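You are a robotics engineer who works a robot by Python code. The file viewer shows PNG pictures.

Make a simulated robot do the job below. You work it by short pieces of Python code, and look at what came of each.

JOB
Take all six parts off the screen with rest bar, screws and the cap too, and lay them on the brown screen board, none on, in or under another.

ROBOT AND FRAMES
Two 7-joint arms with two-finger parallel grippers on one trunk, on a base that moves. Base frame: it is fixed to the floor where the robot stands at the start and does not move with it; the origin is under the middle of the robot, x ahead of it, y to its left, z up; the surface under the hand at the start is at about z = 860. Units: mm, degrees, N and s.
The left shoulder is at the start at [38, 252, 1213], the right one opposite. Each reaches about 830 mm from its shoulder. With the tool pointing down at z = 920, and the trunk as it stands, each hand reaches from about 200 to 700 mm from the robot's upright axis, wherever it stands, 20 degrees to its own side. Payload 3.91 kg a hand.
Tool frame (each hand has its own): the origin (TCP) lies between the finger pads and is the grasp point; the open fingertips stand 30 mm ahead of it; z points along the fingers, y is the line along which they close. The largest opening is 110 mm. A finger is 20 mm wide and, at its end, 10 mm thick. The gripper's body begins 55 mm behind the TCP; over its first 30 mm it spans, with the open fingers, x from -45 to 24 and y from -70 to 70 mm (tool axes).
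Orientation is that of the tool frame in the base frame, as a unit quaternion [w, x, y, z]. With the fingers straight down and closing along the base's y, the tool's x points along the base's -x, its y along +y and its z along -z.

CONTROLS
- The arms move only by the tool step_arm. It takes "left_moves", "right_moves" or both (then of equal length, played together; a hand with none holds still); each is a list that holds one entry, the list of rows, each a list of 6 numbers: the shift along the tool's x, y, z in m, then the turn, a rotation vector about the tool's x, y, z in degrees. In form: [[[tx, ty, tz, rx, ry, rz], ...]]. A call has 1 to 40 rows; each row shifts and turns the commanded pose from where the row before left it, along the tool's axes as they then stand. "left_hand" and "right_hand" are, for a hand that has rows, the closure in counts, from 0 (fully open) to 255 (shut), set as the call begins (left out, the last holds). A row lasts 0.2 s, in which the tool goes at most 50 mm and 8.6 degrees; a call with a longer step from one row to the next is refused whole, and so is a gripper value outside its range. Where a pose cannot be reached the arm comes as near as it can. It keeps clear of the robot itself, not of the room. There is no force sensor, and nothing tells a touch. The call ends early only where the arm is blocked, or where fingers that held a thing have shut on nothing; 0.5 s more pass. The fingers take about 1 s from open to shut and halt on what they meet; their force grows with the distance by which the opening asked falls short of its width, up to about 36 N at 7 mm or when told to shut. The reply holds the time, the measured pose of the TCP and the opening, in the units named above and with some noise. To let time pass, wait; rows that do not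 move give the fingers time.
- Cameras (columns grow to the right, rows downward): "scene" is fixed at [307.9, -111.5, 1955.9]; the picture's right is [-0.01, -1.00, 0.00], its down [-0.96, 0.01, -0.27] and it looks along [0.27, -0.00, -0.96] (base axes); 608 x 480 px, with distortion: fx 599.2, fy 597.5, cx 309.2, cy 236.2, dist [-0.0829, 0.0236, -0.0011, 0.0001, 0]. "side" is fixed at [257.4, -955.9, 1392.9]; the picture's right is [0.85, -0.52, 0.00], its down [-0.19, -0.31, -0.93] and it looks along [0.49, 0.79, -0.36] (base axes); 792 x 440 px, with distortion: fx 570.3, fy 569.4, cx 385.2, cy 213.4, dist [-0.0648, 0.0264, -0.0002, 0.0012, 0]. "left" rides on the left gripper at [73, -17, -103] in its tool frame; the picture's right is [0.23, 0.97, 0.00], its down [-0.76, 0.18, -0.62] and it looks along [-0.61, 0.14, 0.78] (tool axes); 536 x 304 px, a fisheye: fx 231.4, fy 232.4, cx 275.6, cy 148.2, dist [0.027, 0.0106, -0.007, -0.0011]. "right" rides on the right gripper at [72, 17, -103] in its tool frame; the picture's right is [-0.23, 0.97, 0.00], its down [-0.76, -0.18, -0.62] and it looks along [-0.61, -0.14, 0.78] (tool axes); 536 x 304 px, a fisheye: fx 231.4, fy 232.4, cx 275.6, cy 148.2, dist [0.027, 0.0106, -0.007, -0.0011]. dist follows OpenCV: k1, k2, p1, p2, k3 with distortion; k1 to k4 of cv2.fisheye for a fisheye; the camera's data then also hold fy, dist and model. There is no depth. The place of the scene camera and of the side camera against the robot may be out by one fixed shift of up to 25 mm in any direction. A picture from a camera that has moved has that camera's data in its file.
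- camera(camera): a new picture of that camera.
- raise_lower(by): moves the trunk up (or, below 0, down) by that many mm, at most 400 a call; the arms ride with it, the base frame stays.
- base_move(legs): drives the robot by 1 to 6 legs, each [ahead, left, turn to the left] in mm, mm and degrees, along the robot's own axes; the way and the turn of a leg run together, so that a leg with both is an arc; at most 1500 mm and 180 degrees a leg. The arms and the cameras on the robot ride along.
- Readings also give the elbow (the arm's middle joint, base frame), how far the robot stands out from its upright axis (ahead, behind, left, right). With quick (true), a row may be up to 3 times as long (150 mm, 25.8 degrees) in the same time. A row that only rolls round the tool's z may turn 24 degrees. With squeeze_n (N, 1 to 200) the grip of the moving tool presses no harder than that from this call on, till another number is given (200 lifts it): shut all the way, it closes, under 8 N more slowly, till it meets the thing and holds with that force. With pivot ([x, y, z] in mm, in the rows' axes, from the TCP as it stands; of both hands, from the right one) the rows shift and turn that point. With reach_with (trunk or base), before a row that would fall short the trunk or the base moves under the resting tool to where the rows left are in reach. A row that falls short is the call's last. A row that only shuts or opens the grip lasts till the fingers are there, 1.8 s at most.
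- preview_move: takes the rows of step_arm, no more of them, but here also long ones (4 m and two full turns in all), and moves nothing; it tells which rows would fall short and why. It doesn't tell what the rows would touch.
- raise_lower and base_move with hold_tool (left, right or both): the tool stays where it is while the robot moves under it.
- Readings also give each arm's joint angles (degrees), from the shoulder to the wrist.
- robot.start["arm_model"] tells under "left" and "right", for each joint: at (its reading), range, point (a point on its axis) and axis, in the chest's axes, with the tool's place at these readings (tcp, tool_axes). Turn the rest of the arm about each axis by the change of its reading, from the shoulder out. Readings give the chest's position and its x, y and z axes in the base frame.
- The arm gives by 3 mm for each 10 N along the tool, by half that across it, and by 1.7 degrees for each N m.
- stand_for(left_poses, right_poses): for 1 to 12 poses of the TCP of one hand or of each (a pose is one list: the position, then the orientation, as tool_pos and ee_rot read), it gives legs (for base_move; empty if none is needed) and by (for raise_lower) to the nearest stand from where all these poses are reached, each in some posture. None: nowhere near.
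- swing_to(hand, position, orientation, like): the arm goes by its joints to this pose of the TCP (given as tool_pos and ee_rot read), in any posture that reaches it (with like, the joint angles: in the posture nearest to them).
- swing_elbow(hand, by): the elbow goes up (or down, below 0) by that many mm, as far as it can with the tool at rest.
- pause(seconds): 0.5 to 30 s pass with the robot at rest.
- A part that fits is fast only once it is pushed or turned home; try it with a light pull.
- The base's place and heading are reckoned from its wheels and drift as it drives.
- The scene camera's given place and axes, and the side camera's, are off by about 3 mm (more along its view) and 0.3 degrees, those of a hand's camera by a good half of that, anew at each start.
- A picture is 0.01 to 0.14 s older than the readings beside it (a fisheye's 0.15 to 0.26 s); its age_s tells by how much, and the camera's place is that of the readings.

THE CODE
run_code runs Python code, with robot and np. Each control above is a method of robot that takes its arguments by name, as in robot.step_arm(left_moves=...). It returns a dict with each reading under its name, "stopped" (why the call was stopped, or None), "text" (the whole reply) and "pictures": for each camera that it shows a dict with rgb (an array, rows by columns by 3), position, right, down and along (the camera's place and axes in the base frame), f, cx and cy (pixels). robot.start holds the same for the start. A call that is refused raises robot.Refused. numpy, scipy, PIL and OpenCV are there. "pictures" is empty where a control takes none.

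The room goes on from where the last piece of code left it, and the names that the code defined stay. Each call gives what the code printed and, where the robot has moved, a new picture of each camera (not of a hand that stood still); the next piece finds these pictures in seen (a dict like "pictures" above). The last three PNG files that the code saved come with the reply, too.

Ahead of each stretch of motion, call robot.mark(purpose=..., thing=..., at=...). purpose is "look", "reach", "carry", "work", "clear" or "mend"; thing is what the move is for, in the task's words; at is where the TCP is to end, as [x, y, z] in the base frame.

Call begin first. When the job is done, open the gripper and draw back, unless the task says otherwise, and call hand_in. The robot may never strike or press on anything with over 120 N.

Request:
begin()

```text
The code runs in /workdir/runs/start0.
time: 0.0
left_tool_pos: [586.9, 112.8, 1129.0]
left_ee_rot: [0.0, -0.002, 1.0, 0.0]
left_gripper_width: 110.2
left_joint angles: [120.9, 16.5, -94.2, 63.8, -78.4, 95.2, -132.5]
left_elbow: [357.9, 318.6, 1284.9]
right_tool_pos: [410.2, -138.5, 1208.6]
right_ee_rot: [0.0, 0.0, 1.0, 0.0]
right_gripper_width: 110.1
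right_joint angles: [128.5, 35.2, -82.9, 106.8, -67.6, 102.8, -104.7]
right_elbow: [306.2, -417.9, 1319.0]
trunk travel left (down, up): [-468.0, 47.0]
robot x, y, heading: [-0.9, -2.0, -0.0]
stands out: [638.0, 280.0, 388.0, 484.0]
chest position: [19.3, -0.5, 1219.2]
chest axes: [[0.9531, 0.0, -0.3027], [0.0, 1.0, 0.0], [0.3027, 0.0, 0.9531]]
at 0 s; pictures: scene, right, left, side
```

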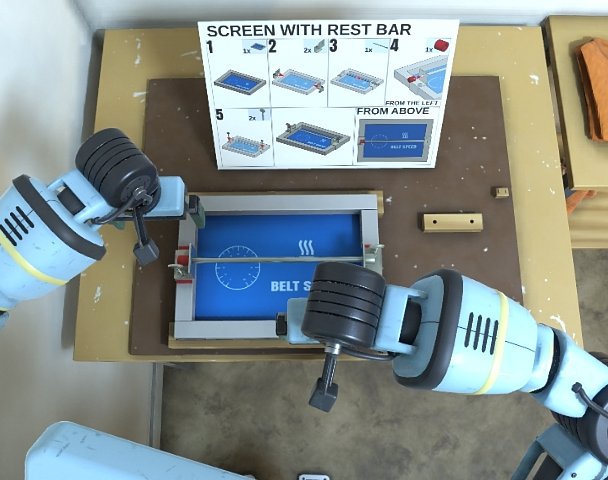

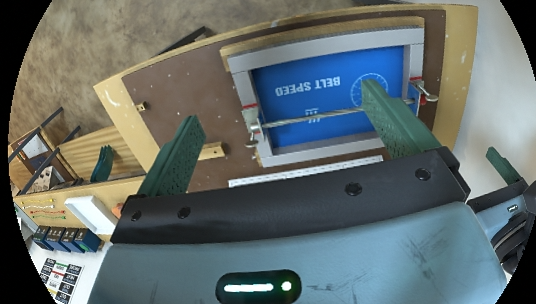

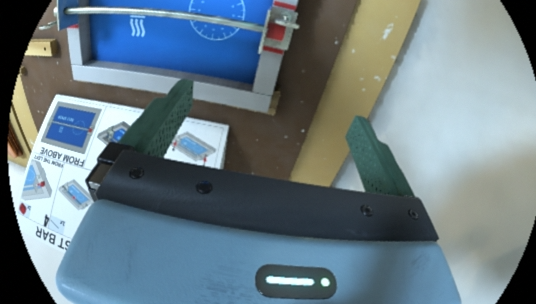

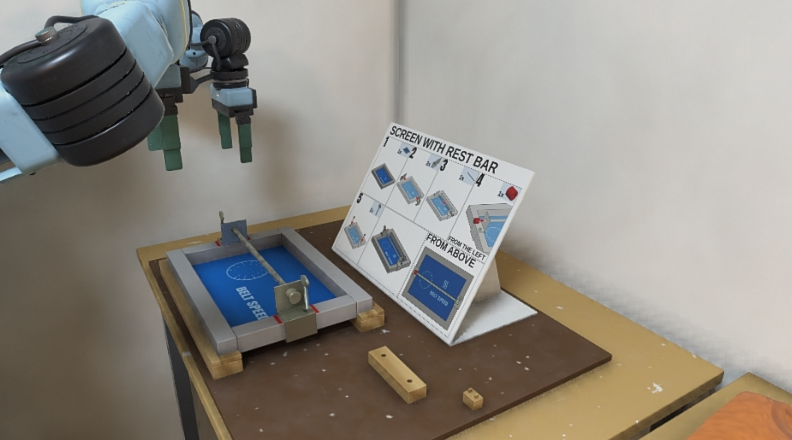

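```python
from PIL import Image
import cv2
P=robot.start['pictures']
print(robot.start.keys())
for k,v in P.items(): print(k,{a:(b if a!='rgb' else b.shape) for a,b in v.items()})
def crop(pic,box,s,name):
    im=Image.fromarray(pic['rgb']).crop(box)
    im=im.resize((int(im.width*s),int(im.height*s)),Image.LANCZOS); im.save(name)
crop(P['scene'],(190,10,470,180),5,'a.png')
crop(P['side'],(150,190,420,400),5,'b.png')
crop(P['scene'],(150,170,410,360),5,'c.png')
print(robot.start['arm_model'])
```

```text
dict_keys(['stopped', 'text', 'time', 'left_tool_pos', 'left_ee_rot', 'left_gripper_width', 'left_joint angles', 'left_elbow', 'right_tool_pos', 'right_ee_rot', 'right_gripper_width', 'right_joint angles', 'right_elbow', 'trunk travel left (down, up)', 'robot x, y, heading', 'stands out', 'chest position', 'chest axes', 'pictures', 'arm_model'])
scene {'position': array([ 307.9, -111.5, 1955.9]), 'right': array([-0.0126, -0.9999,  0.    ]), 'down': array([-0.9626,  0.0121, -0.2708]), 'along': array([ 0.2707, -0.0034, -0.9626]), 'f': 599.2, 'cx': 309.2, 'cy': 236.2, 'fy': 597.5, 'dist': array([-0.0829,  0.0236, -0.0011,  0.0001,  0.    ]), 'model': 'radial', 'age_s': 0.082, 'rgb': (480, 608, 3)}
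right {'position': array([ 335.7, -121.8, 1310.9]), 'right': array([ 2.280e-01,  9.737e-01, -5.000e-04]), 'down': array([ 0.7618, -0.1782,  0.6228]), 'along': array([ 0.6062, -0.1424, -0.7825]), 'f': 231.4, 'cx': 275.6, 'cy': 148.2, 'fy': 232.4, 'dist': array([ 0.027 ,  0.0106, -0.007 , -0.0011]), 'model': 'fisheye', 'age_s': 0.178, 'rgb': (304, 536, 3)}
left {'position': array([ 514.3,   95.4, 1232.5]), 'right': array([-0.2286,  0.9735, -0.0017]), 'down': array([0.7613, 0.1798, 0.6229]), 'along': array([ 0.6068,  0.1411, -0.7822]), 'f': 231.4, 'cx': 275.6, 'cy': 148.2, 'fy': 232.4, 'dist': array([ 0.027 ,  0.0106, -0.007 , -0.0011]), 'model': 'fisheye', 'age_s': 0.225, 'rgb': (304, 536, 3)}
side {'position': array([ 257.4, -955.9, 1392.9]), 'right': array([ 0.852 , -0.5235,  0.    ]), 'down': array([-0.1899, -0.309 , -0.9319]), 'along': array([ 0.4879,  0.794 , -0.3627]), 'f': 570.3, 'cx': 385.2, 'cy': 213.4, 'fy': 569.4, 'dist': array([-0.0648,  0.0264, -0.0002,  0.0012,  0.    ]), 'model': 'radial', 'age_s': 0.102, 'rgb': (440, 792, 3)}
{'left': {'at': [120.87, 16.47, -94.2, 63.84, -78.4, 95.21, -132.48], 'range': [[-66.0, 170.0], [-23.0, 147.0], [-147.0, 147.0], [2.0, 144.0], [-164.0, 164.0], [-115.0, 115.0], [-172.0, 172.0]], 'point': [[20.0, 182.0, 0.0], [20.0, 252.0, 0.0], [102.2, 280.3, 49.1], [302.3, 317.7, 166.2], [381.2, 265.9, 206.9], [509.6, 112.7, 267.7], [526.2, 112.6, 215.2]], 'axis': [[0.0, -1.0, 0.0], [-0.5131, 0.0, 0.8584], [-0.8231, -0.2836, -0.492], [0.4938, 0.0702, -0.8667], [-0.6145, 0.7334, -0.2907], [0.702, 0.6764, 0.2228], [-0.3028, 0.0003, 0.9531]], 'slides': [False, False, False, False, False, False, False], 'tcp': [567.1, 112.6, 86.6], 'tool_axes': [[-0.9531, -0.0015, -0.3028], [-0.0013, 1.0, -0.0008], [0.3028, -0.0003, -0.9531]]}, 'right': {'at':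 [128.55, 35.17, -82.85, 106.84, -67.55, 102.82, -104.69], 'range': [[-66.0, 170.0], [-23.0, 147.0], [-147.0, 147.0], [2.0, 144.0], [-164.0, 164.0], [-115.0, 115.0], [-172.0, 172.0]], 'point': [[20.0, -182.0, 0.0], [20.0, -252.0, 0.0], [83.8, -309.5, 50.9], [243.9, -419.4, 183.1], [282.0, -336.1, 229.8], [317.1, -139.1, 289.7], [333.8, -139.1, 237.2]], 'axis': [[0.0, -1.0, 0.0], [0.6231, 0.0, -0.7821], [0.6393, -0.576, 0.5094], [-0.6743, -0.1017, 0.7314], [0.1684, 0.9432, 0.2864], [-0.922, 0.2534, -0.2927], [0.3026, 0.0, -0.9531]], 'slides': [False, False, False, False, False, False, False], 'tcp': [374.6, -139.1, 108.6], 'tool_axes': [[-0.9531, -0.0001, -0.3026], [-0.0001, 1.0, 0.0], [0.3026, 0.0, -0.9531]]}}
at 0 s; pictures: a.png, b.png, c.png
```

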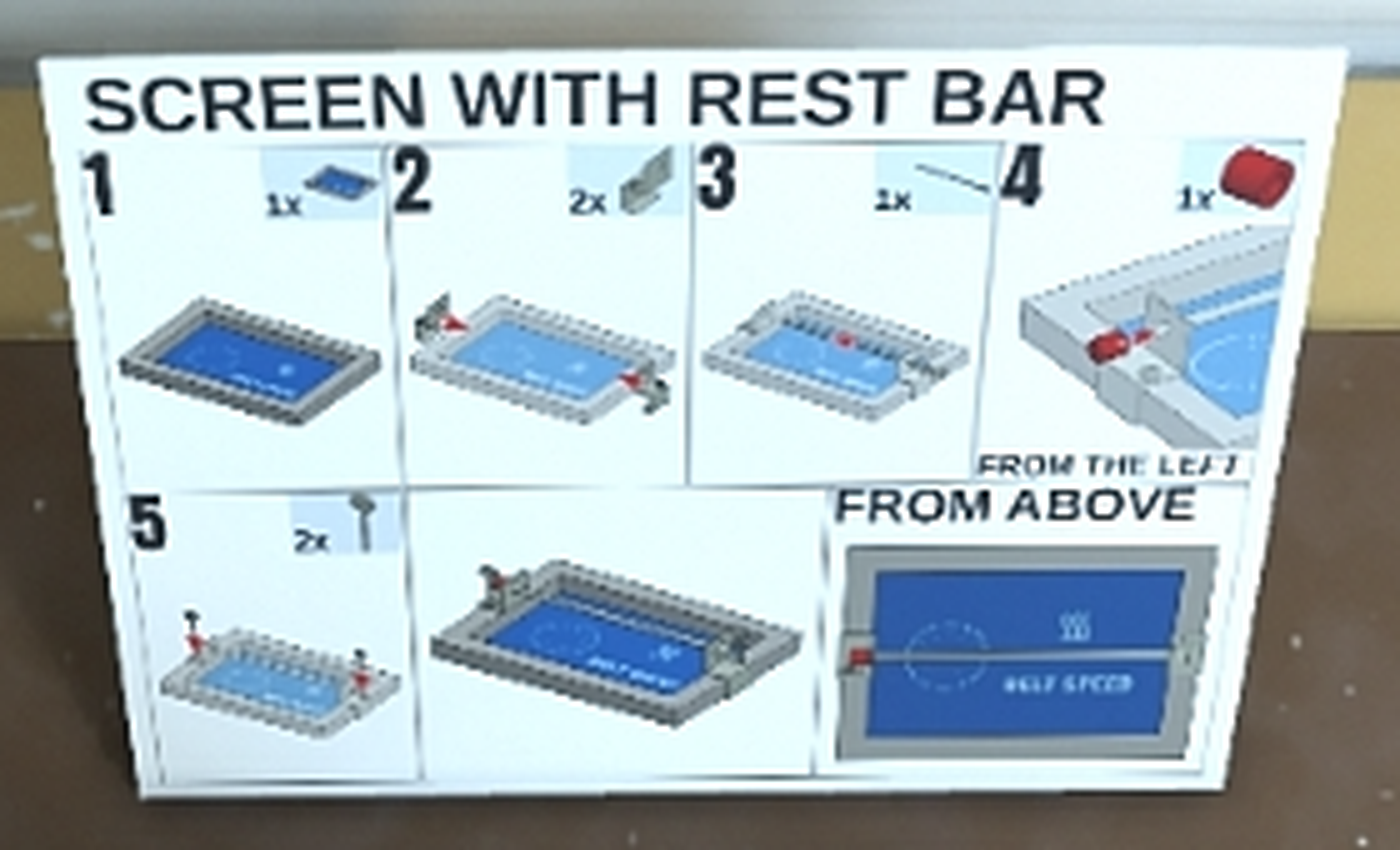

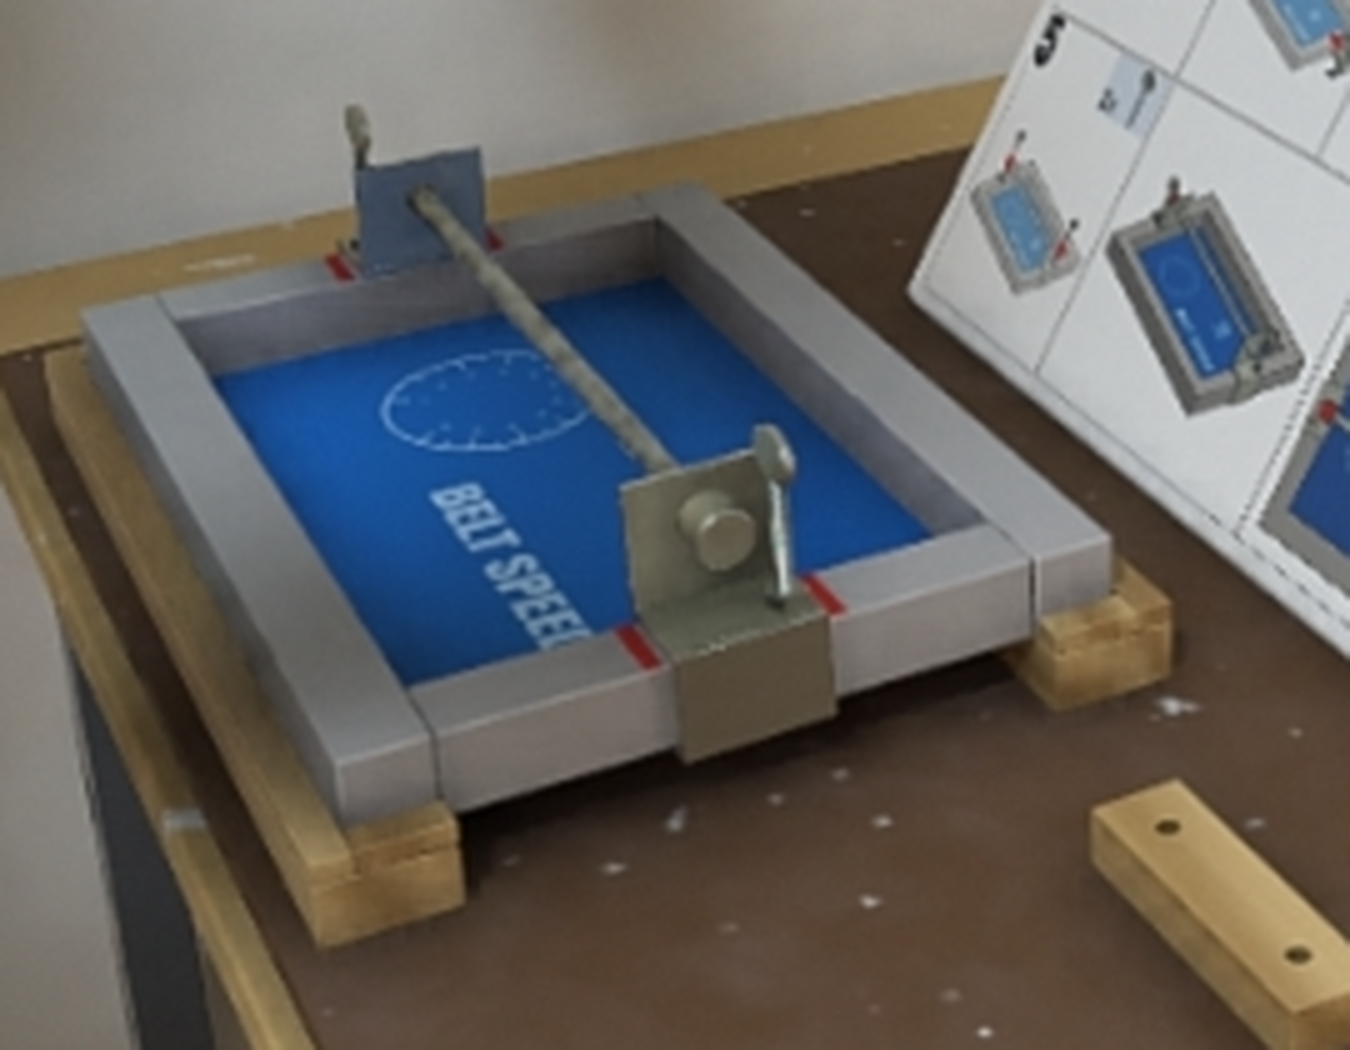

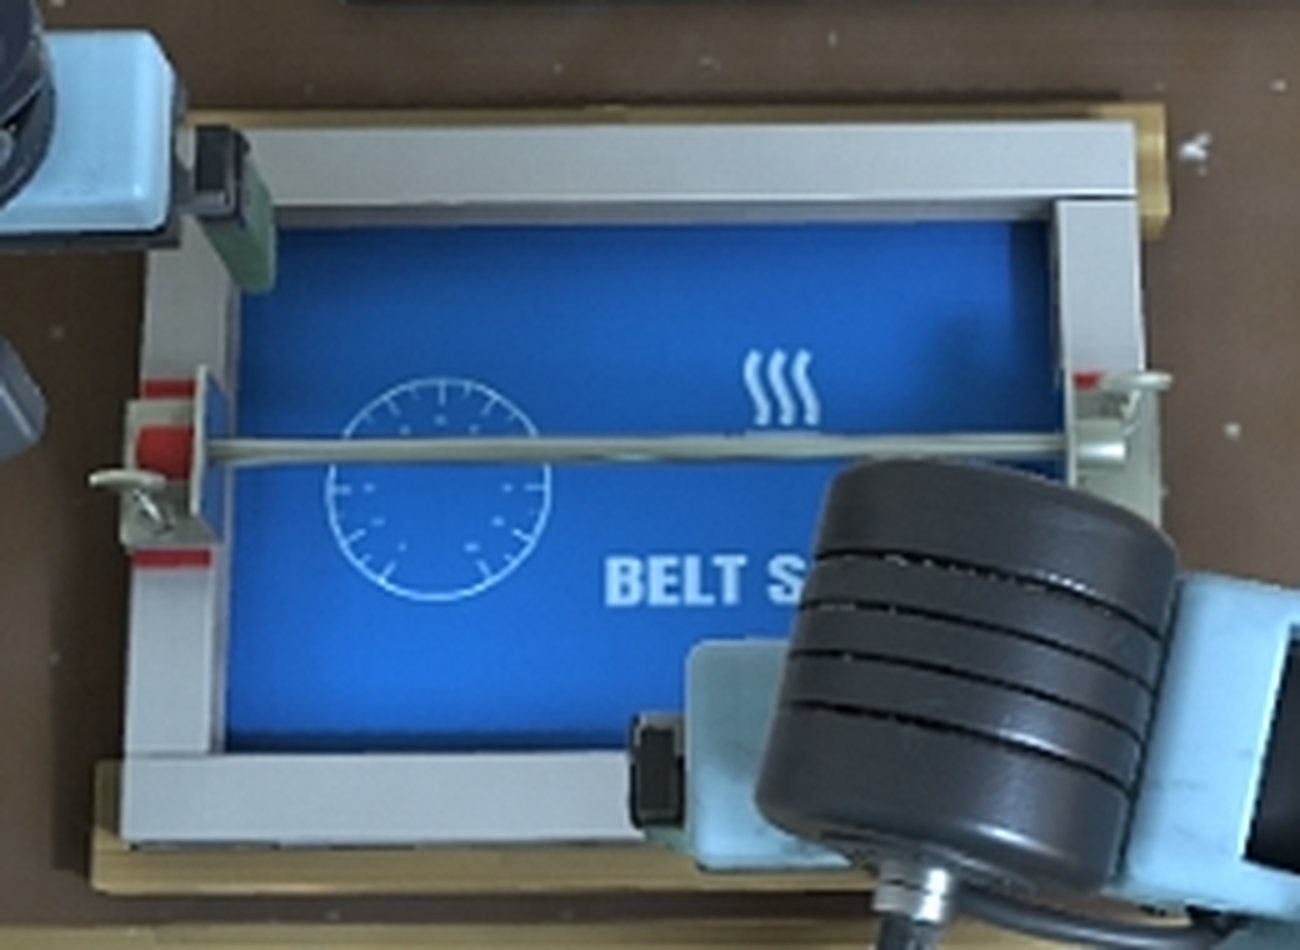

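```python
def avg(cam,n=8):
    ps=[robot.camera(camera=cam)['pictures'][cam] for i in range(n)]
    p=dict(ps[-1]); p['rgb']=np.clip(np.mean([q['rgb'].astype(float) for q in ps],0)+.5,0,255).astype(np.uint8)
    for k in ['position','right','down','along']: p[k]=np.mean([q[k] for q in ps],0)
    return p
S0={c:avg(c) for c in ['scene','side','left','right']}
crop(S0['scene'],(160,230,220,300),14,'a.png')
crop(S0['scene'],(345,225,405,295),14,'b.png')
crop(S0['side'],(260,260,340,350),12,'c.png')
```

```text
at 0 s; pictures: a.png, b.png, c.png
```

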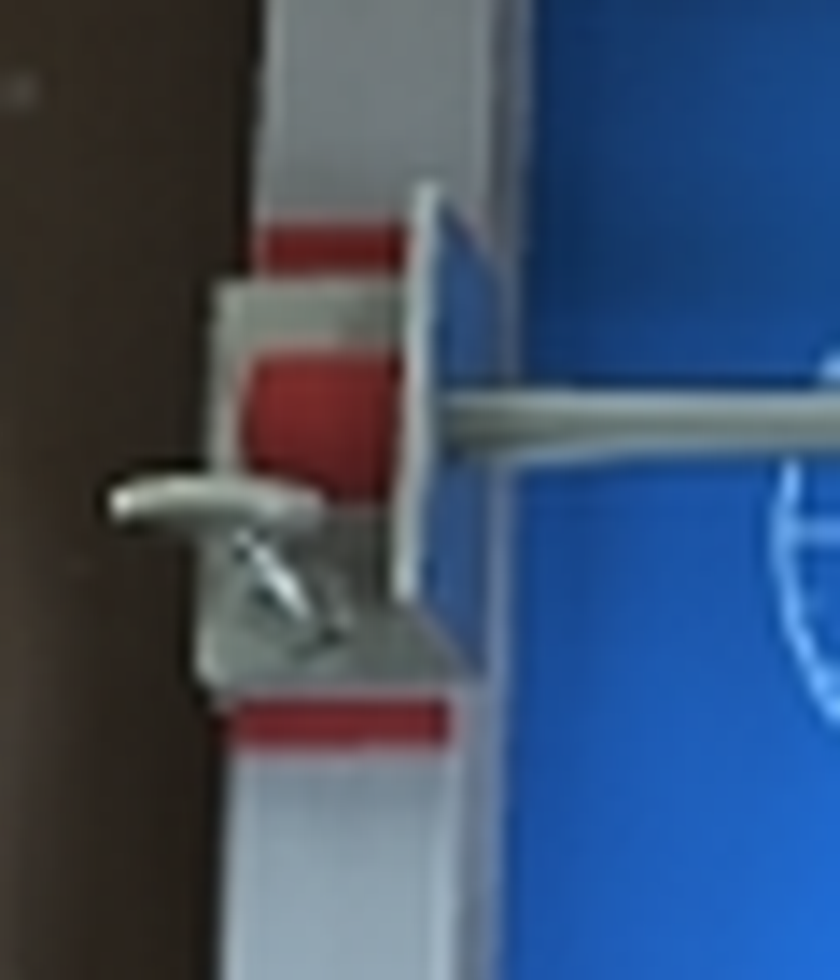

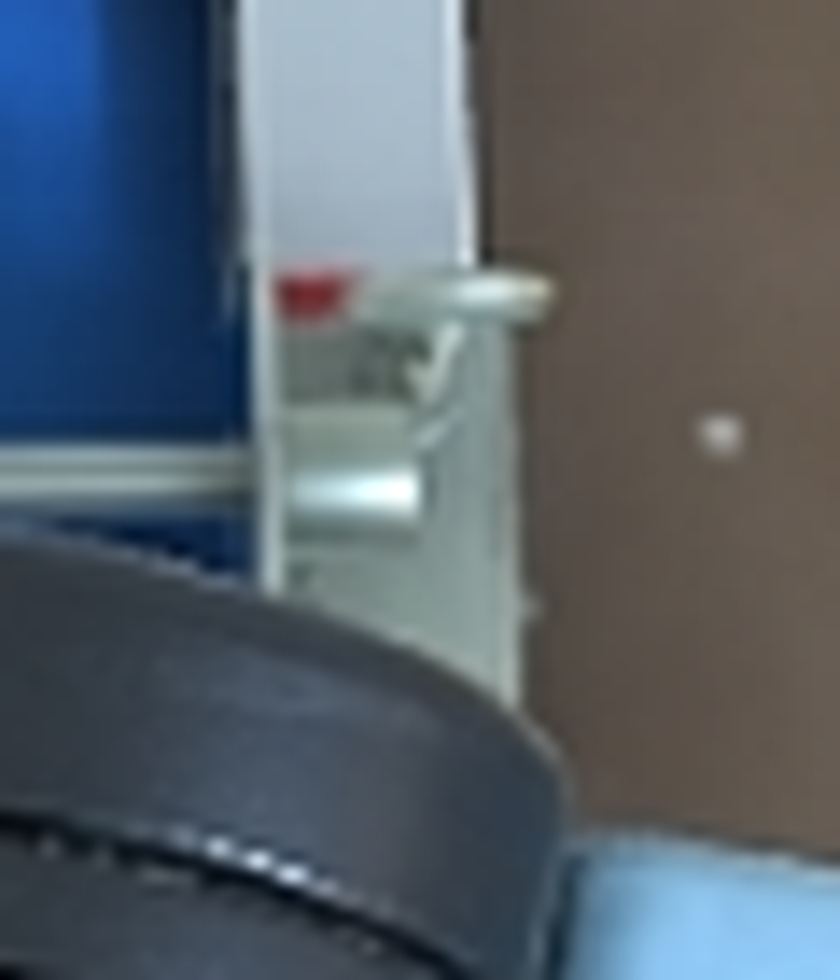

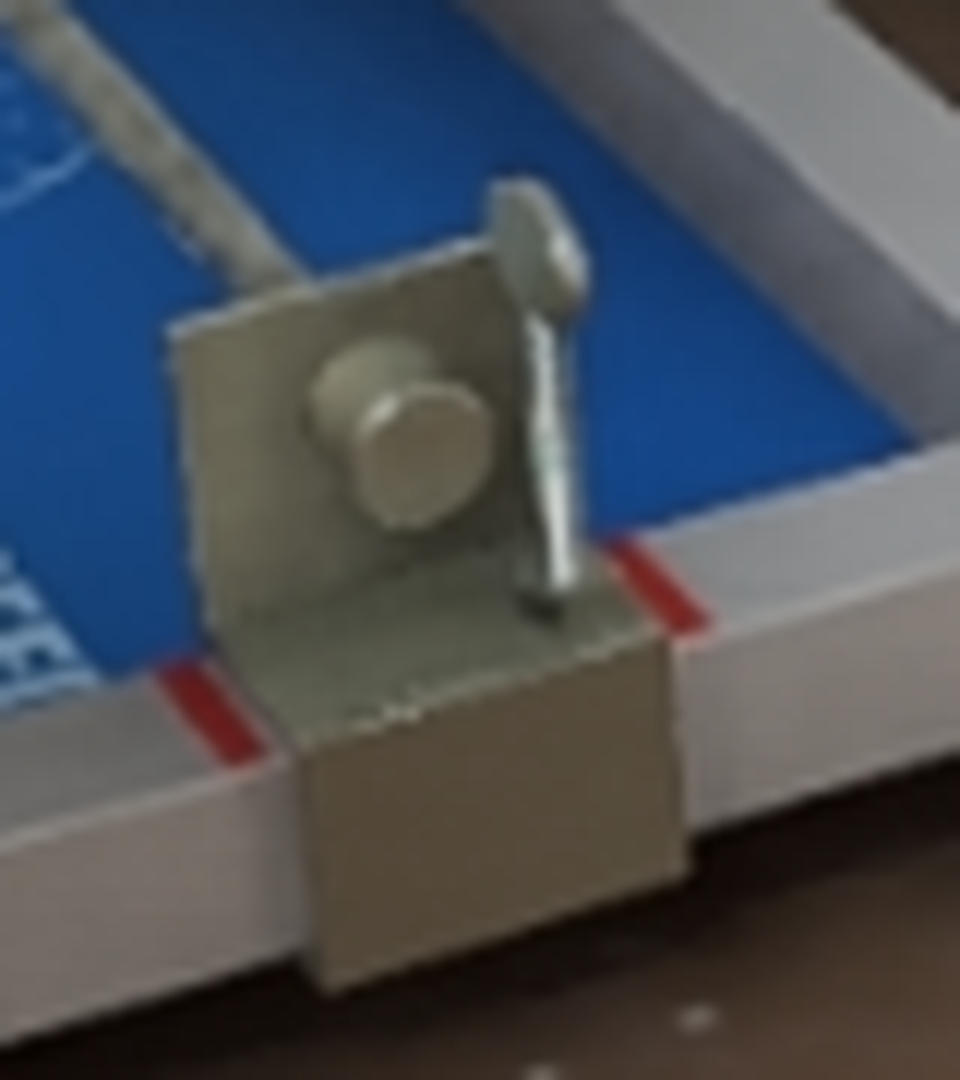

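```python
crop(S0['left'],(230,0,330,80),12,'a.png')
crop(S0['right'],(200,70,300,170),10,'b.png')
crop(S0['side'],(200,195,270,265),14,'c.png')
```

```text
at 0 s; pictures: a.png, b.png, c.png
```

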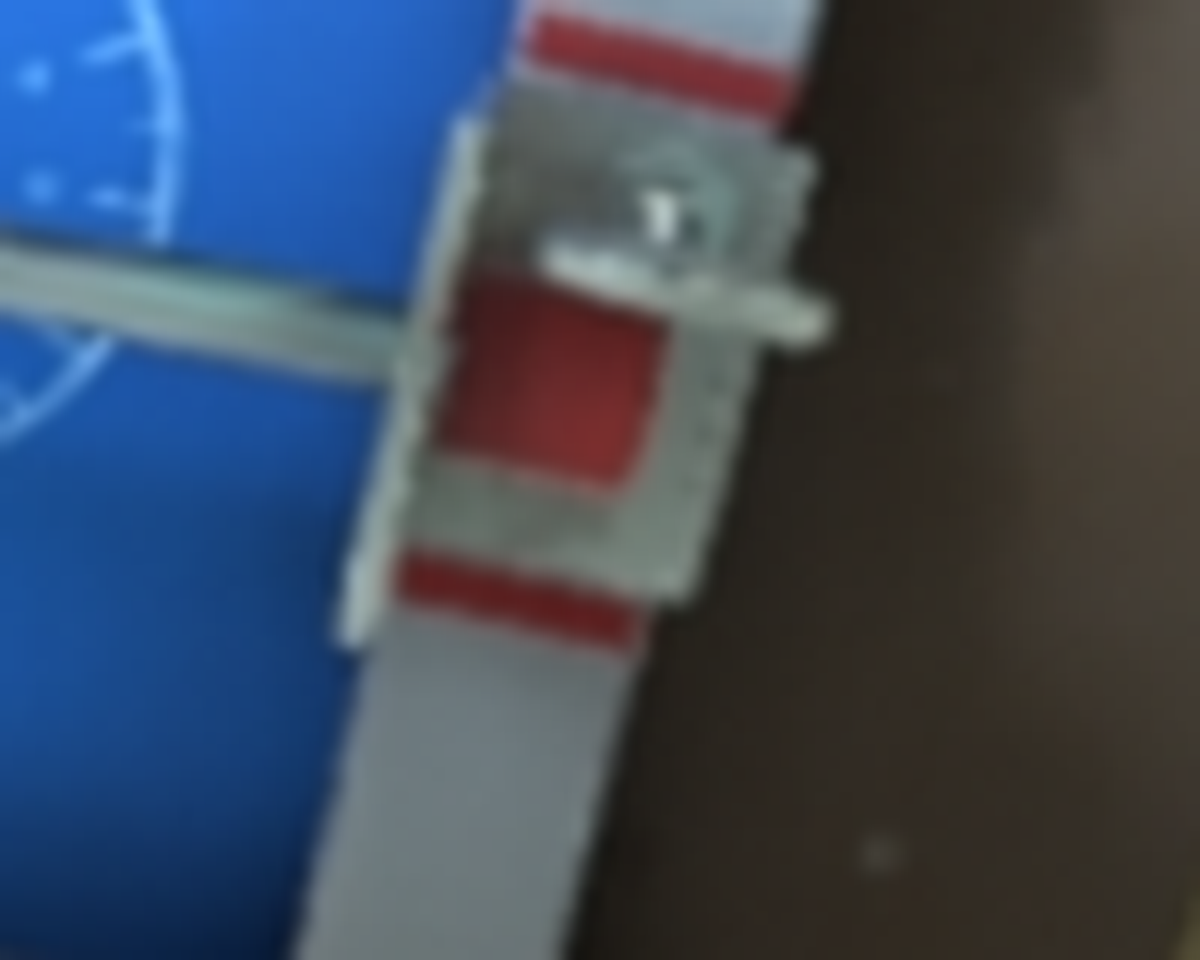

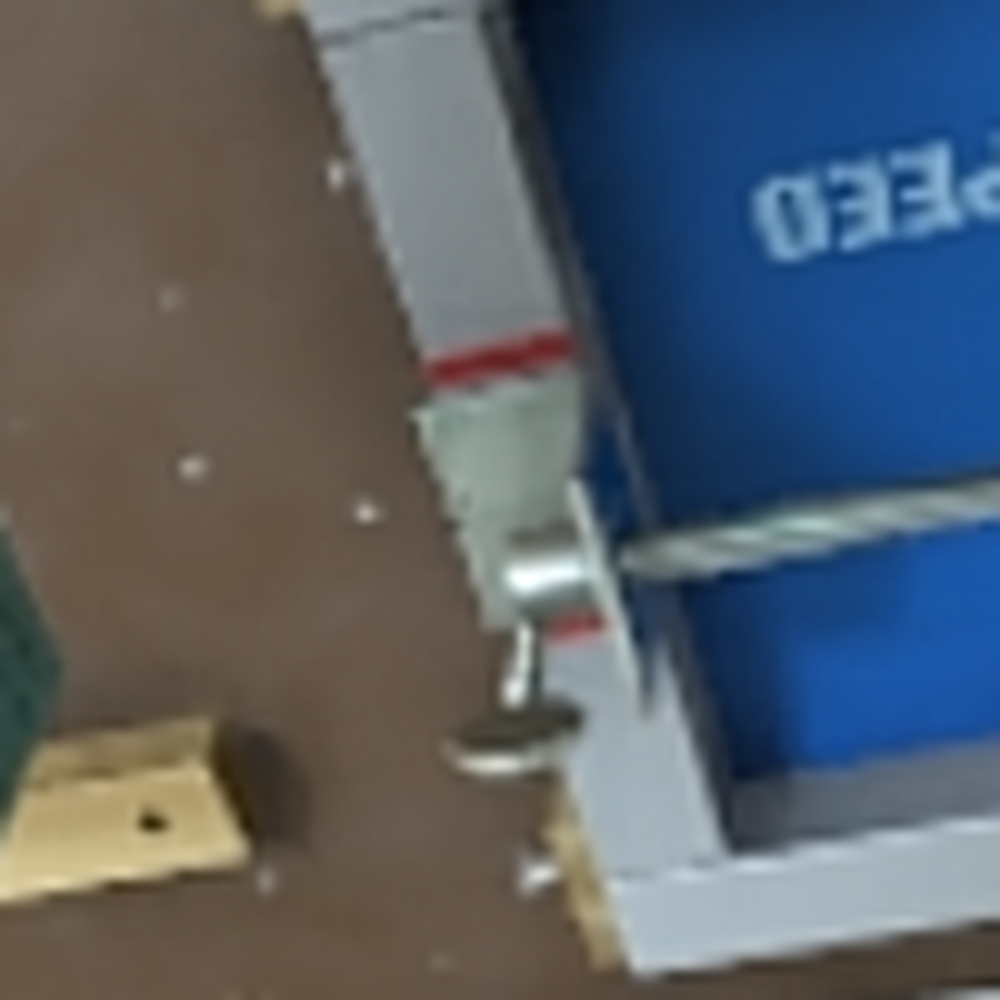

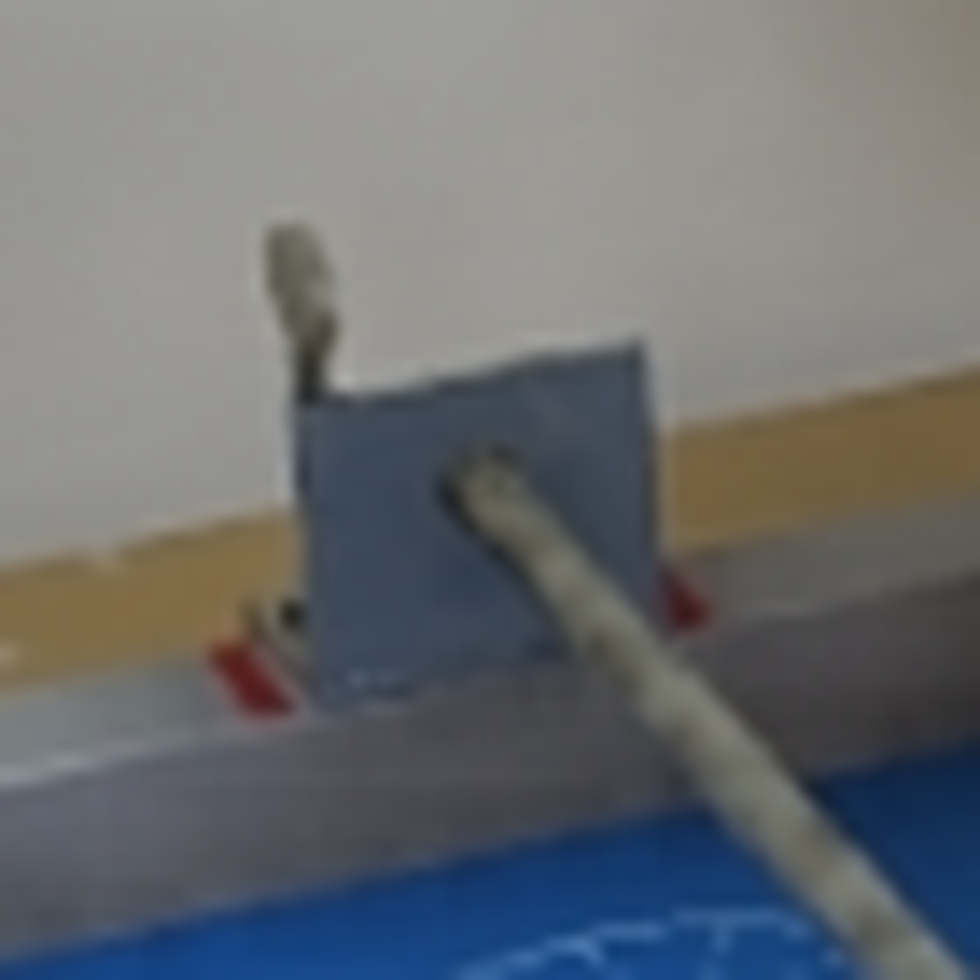

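```python
from scipy.spatial.transform import Rotation as Rot
from scipy.optimize import least_squares
def KD(p): return np.array([[p['f'],0,p['cx']],[0,p['fy'],p['cy']],[0,0,1.]]),np.array(p['dist'],float)
def Rc(p):
    R=np.array([p['right'],p['down'],p['along']],float).T
    u,s,vt=np.linalg.svd(R); return u@vt
def ray(p,uv):
    K,D=KD(p); a=np.array(uv,float).reshape(1,1,2)
    n=(cv2.fisheye.undistortPoints(a,K,D) if p['model']=='fisheye' else cv2.undistortPoints(a,K,D)).ravel()
    d=Rc(p)@np.array([n[0],n[1],1]); return np.array(p['position'],float),d/np.linalg.norm(d)
def proj(p,X):
    K,D=KD(p); X=np.atleast_2d(np.array(X,float)); c=(X-p['position'])@Rc(p)
    if p['model']=='fisheye':
        r=np.hypot(c[:,0],c[:,1]); th=np.arctan2(r,c[:,2]); td=th*(1+D[0]*th**2+D[1]*th**4+D[2]*th**6+D[3]*th**8)
        uv=np.c_[K[0,0]*td*c[:,0]/np.maximum(r,1e-9)+K[0,2],K[1,1]*td*c[:,1]/np.maximum(r,1e-9)+K[1,2]]
    else: uv=cv2.projectPoints(c.reshape(-1,1,3),np.zeros(3),np.zeros(3),K,D)[0].reshape(-1,2)
    return uv
def onz(p,uv,z):
    o,d=ray(p,uv); return o+d*(z-o[2])/d[2]
def onpl(p,uv,ax,val):
    o,d=ray(p,uv); return o+d*(val-o[ax])/d[ax]
def tri(obs):
    A=np.zeros((3,3));b=np.zeros(3);rs=[ray(p,uv) for p,uv in obs]
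    for o,d in rs: M=np.eye(3)-np.outer(d,d);A+=M;b+=M@o
    X=np.linalg.solve(A,b); return X,[round(float(np.linalg.norm(np.cross(X-o,d))),1) for o,d in rs]
np.set_printoptions(precision=2,suppress=True)
from PIL import ImageDraw
def cropg(pic,box,s,name,pts=None,lines=None,step=10,gam=1.0):
    a=(255*(pic['rgb']/255.)**gam).astype(np.uint8)
    im=Image.fromarray(a).crop(box); im=im.resize((int(im.width*s),int(im.height*s)),Image.BICUBIC)
    d=ImageDraw.Draw(im)
    f=lambda u,v:((u-box[0]+.5)*s,(v-box[1]+.5)*s)
    for u in range((box[0]//step+1)*step,box[2],step):
        x,_=f(u,0); d.line([x,0,x,8],fill='yellow'); d.text((x+2,8),str(u),fill='yellow')
    for v in range((box[1]//step+1)*step,box[3],step):
        _,y=f(0,v); d.line([0,y,8,y],fill='yellow'); d.text((10,y-5),str(v),fill='yellow')
    if pts is not None:
        for u,v in proj(pic,pts):
            x,y=f(u,v); d.ellipse([x-3,y-3,x+3,y+3],outline='magenta')
    if lines is not None:
        for a,b in lines:
            uv=proj(pic,np.linspace(a,b,8)); d.line([f(*q) for q in uv],fill='lime',width=1)
    im.save(name)
cropg(S0['right'],(120,10,460,190),4,'a.png',step=20)
cropg(S0['left'],(10,0,330,130),4,'b.png',step=20)
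cropg(S0['scene'],(340,160,540,280),6,'c.png',step=20)
```

```text
at 0 s; pictures: a.png, b.png, c.png
```

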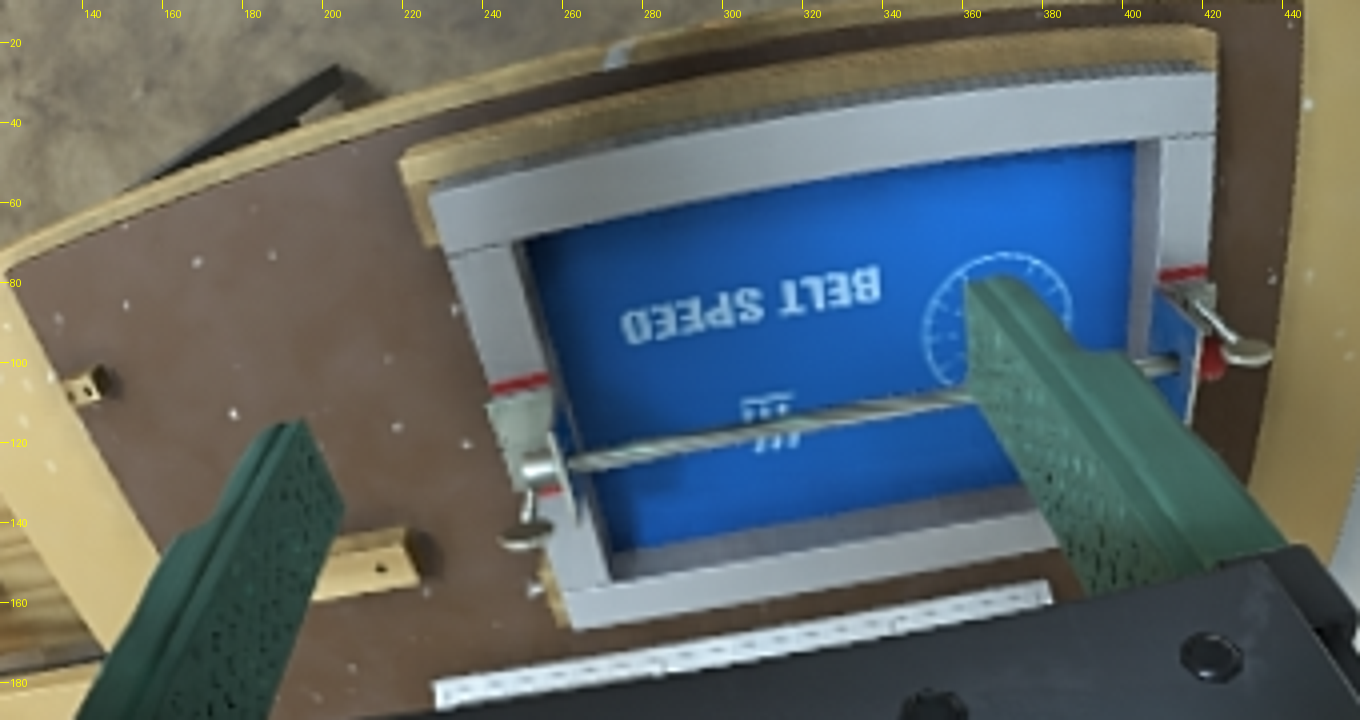

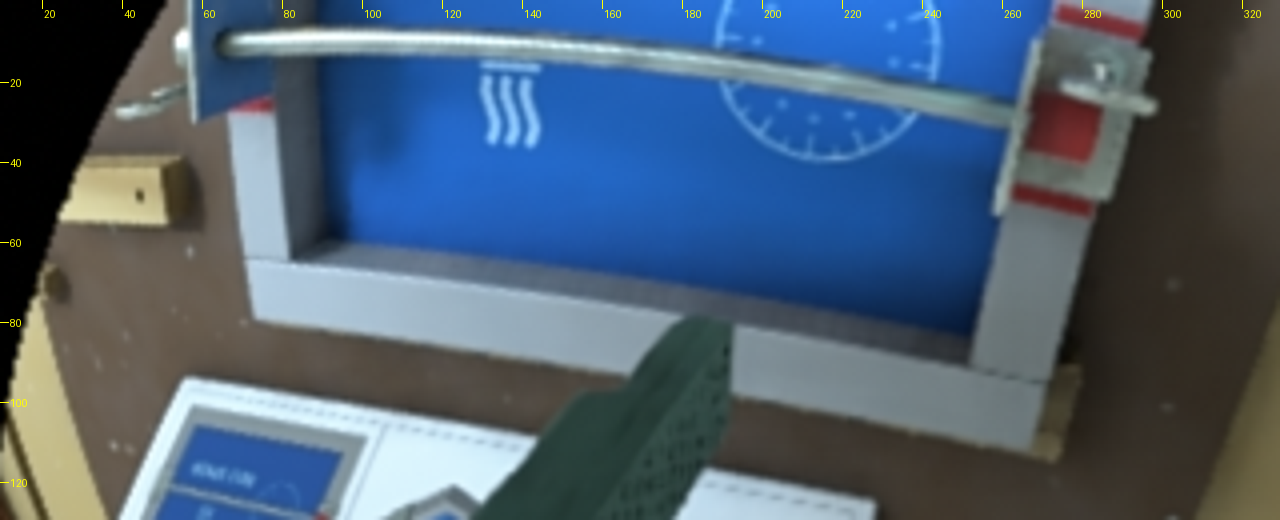

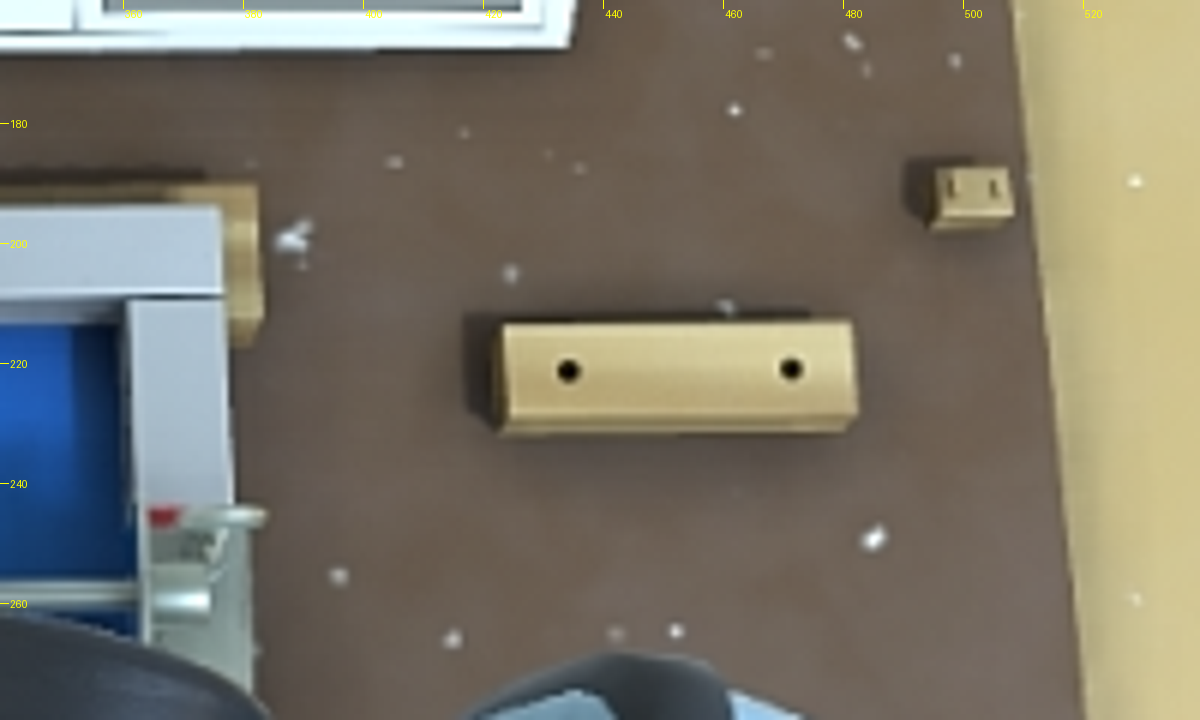

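```python
cropg(S0['side'],(150,200,400,390),5.5,'a.png',step=20)
cropg(S0['scene'],(160,180,400,360),5.5,'b.png',step=20)
cropg(S0['side'],(340,320,520,430),6,'c.png',step=20)
```

```text
at 0 s; pictures: a.png, b.png, c.png
```

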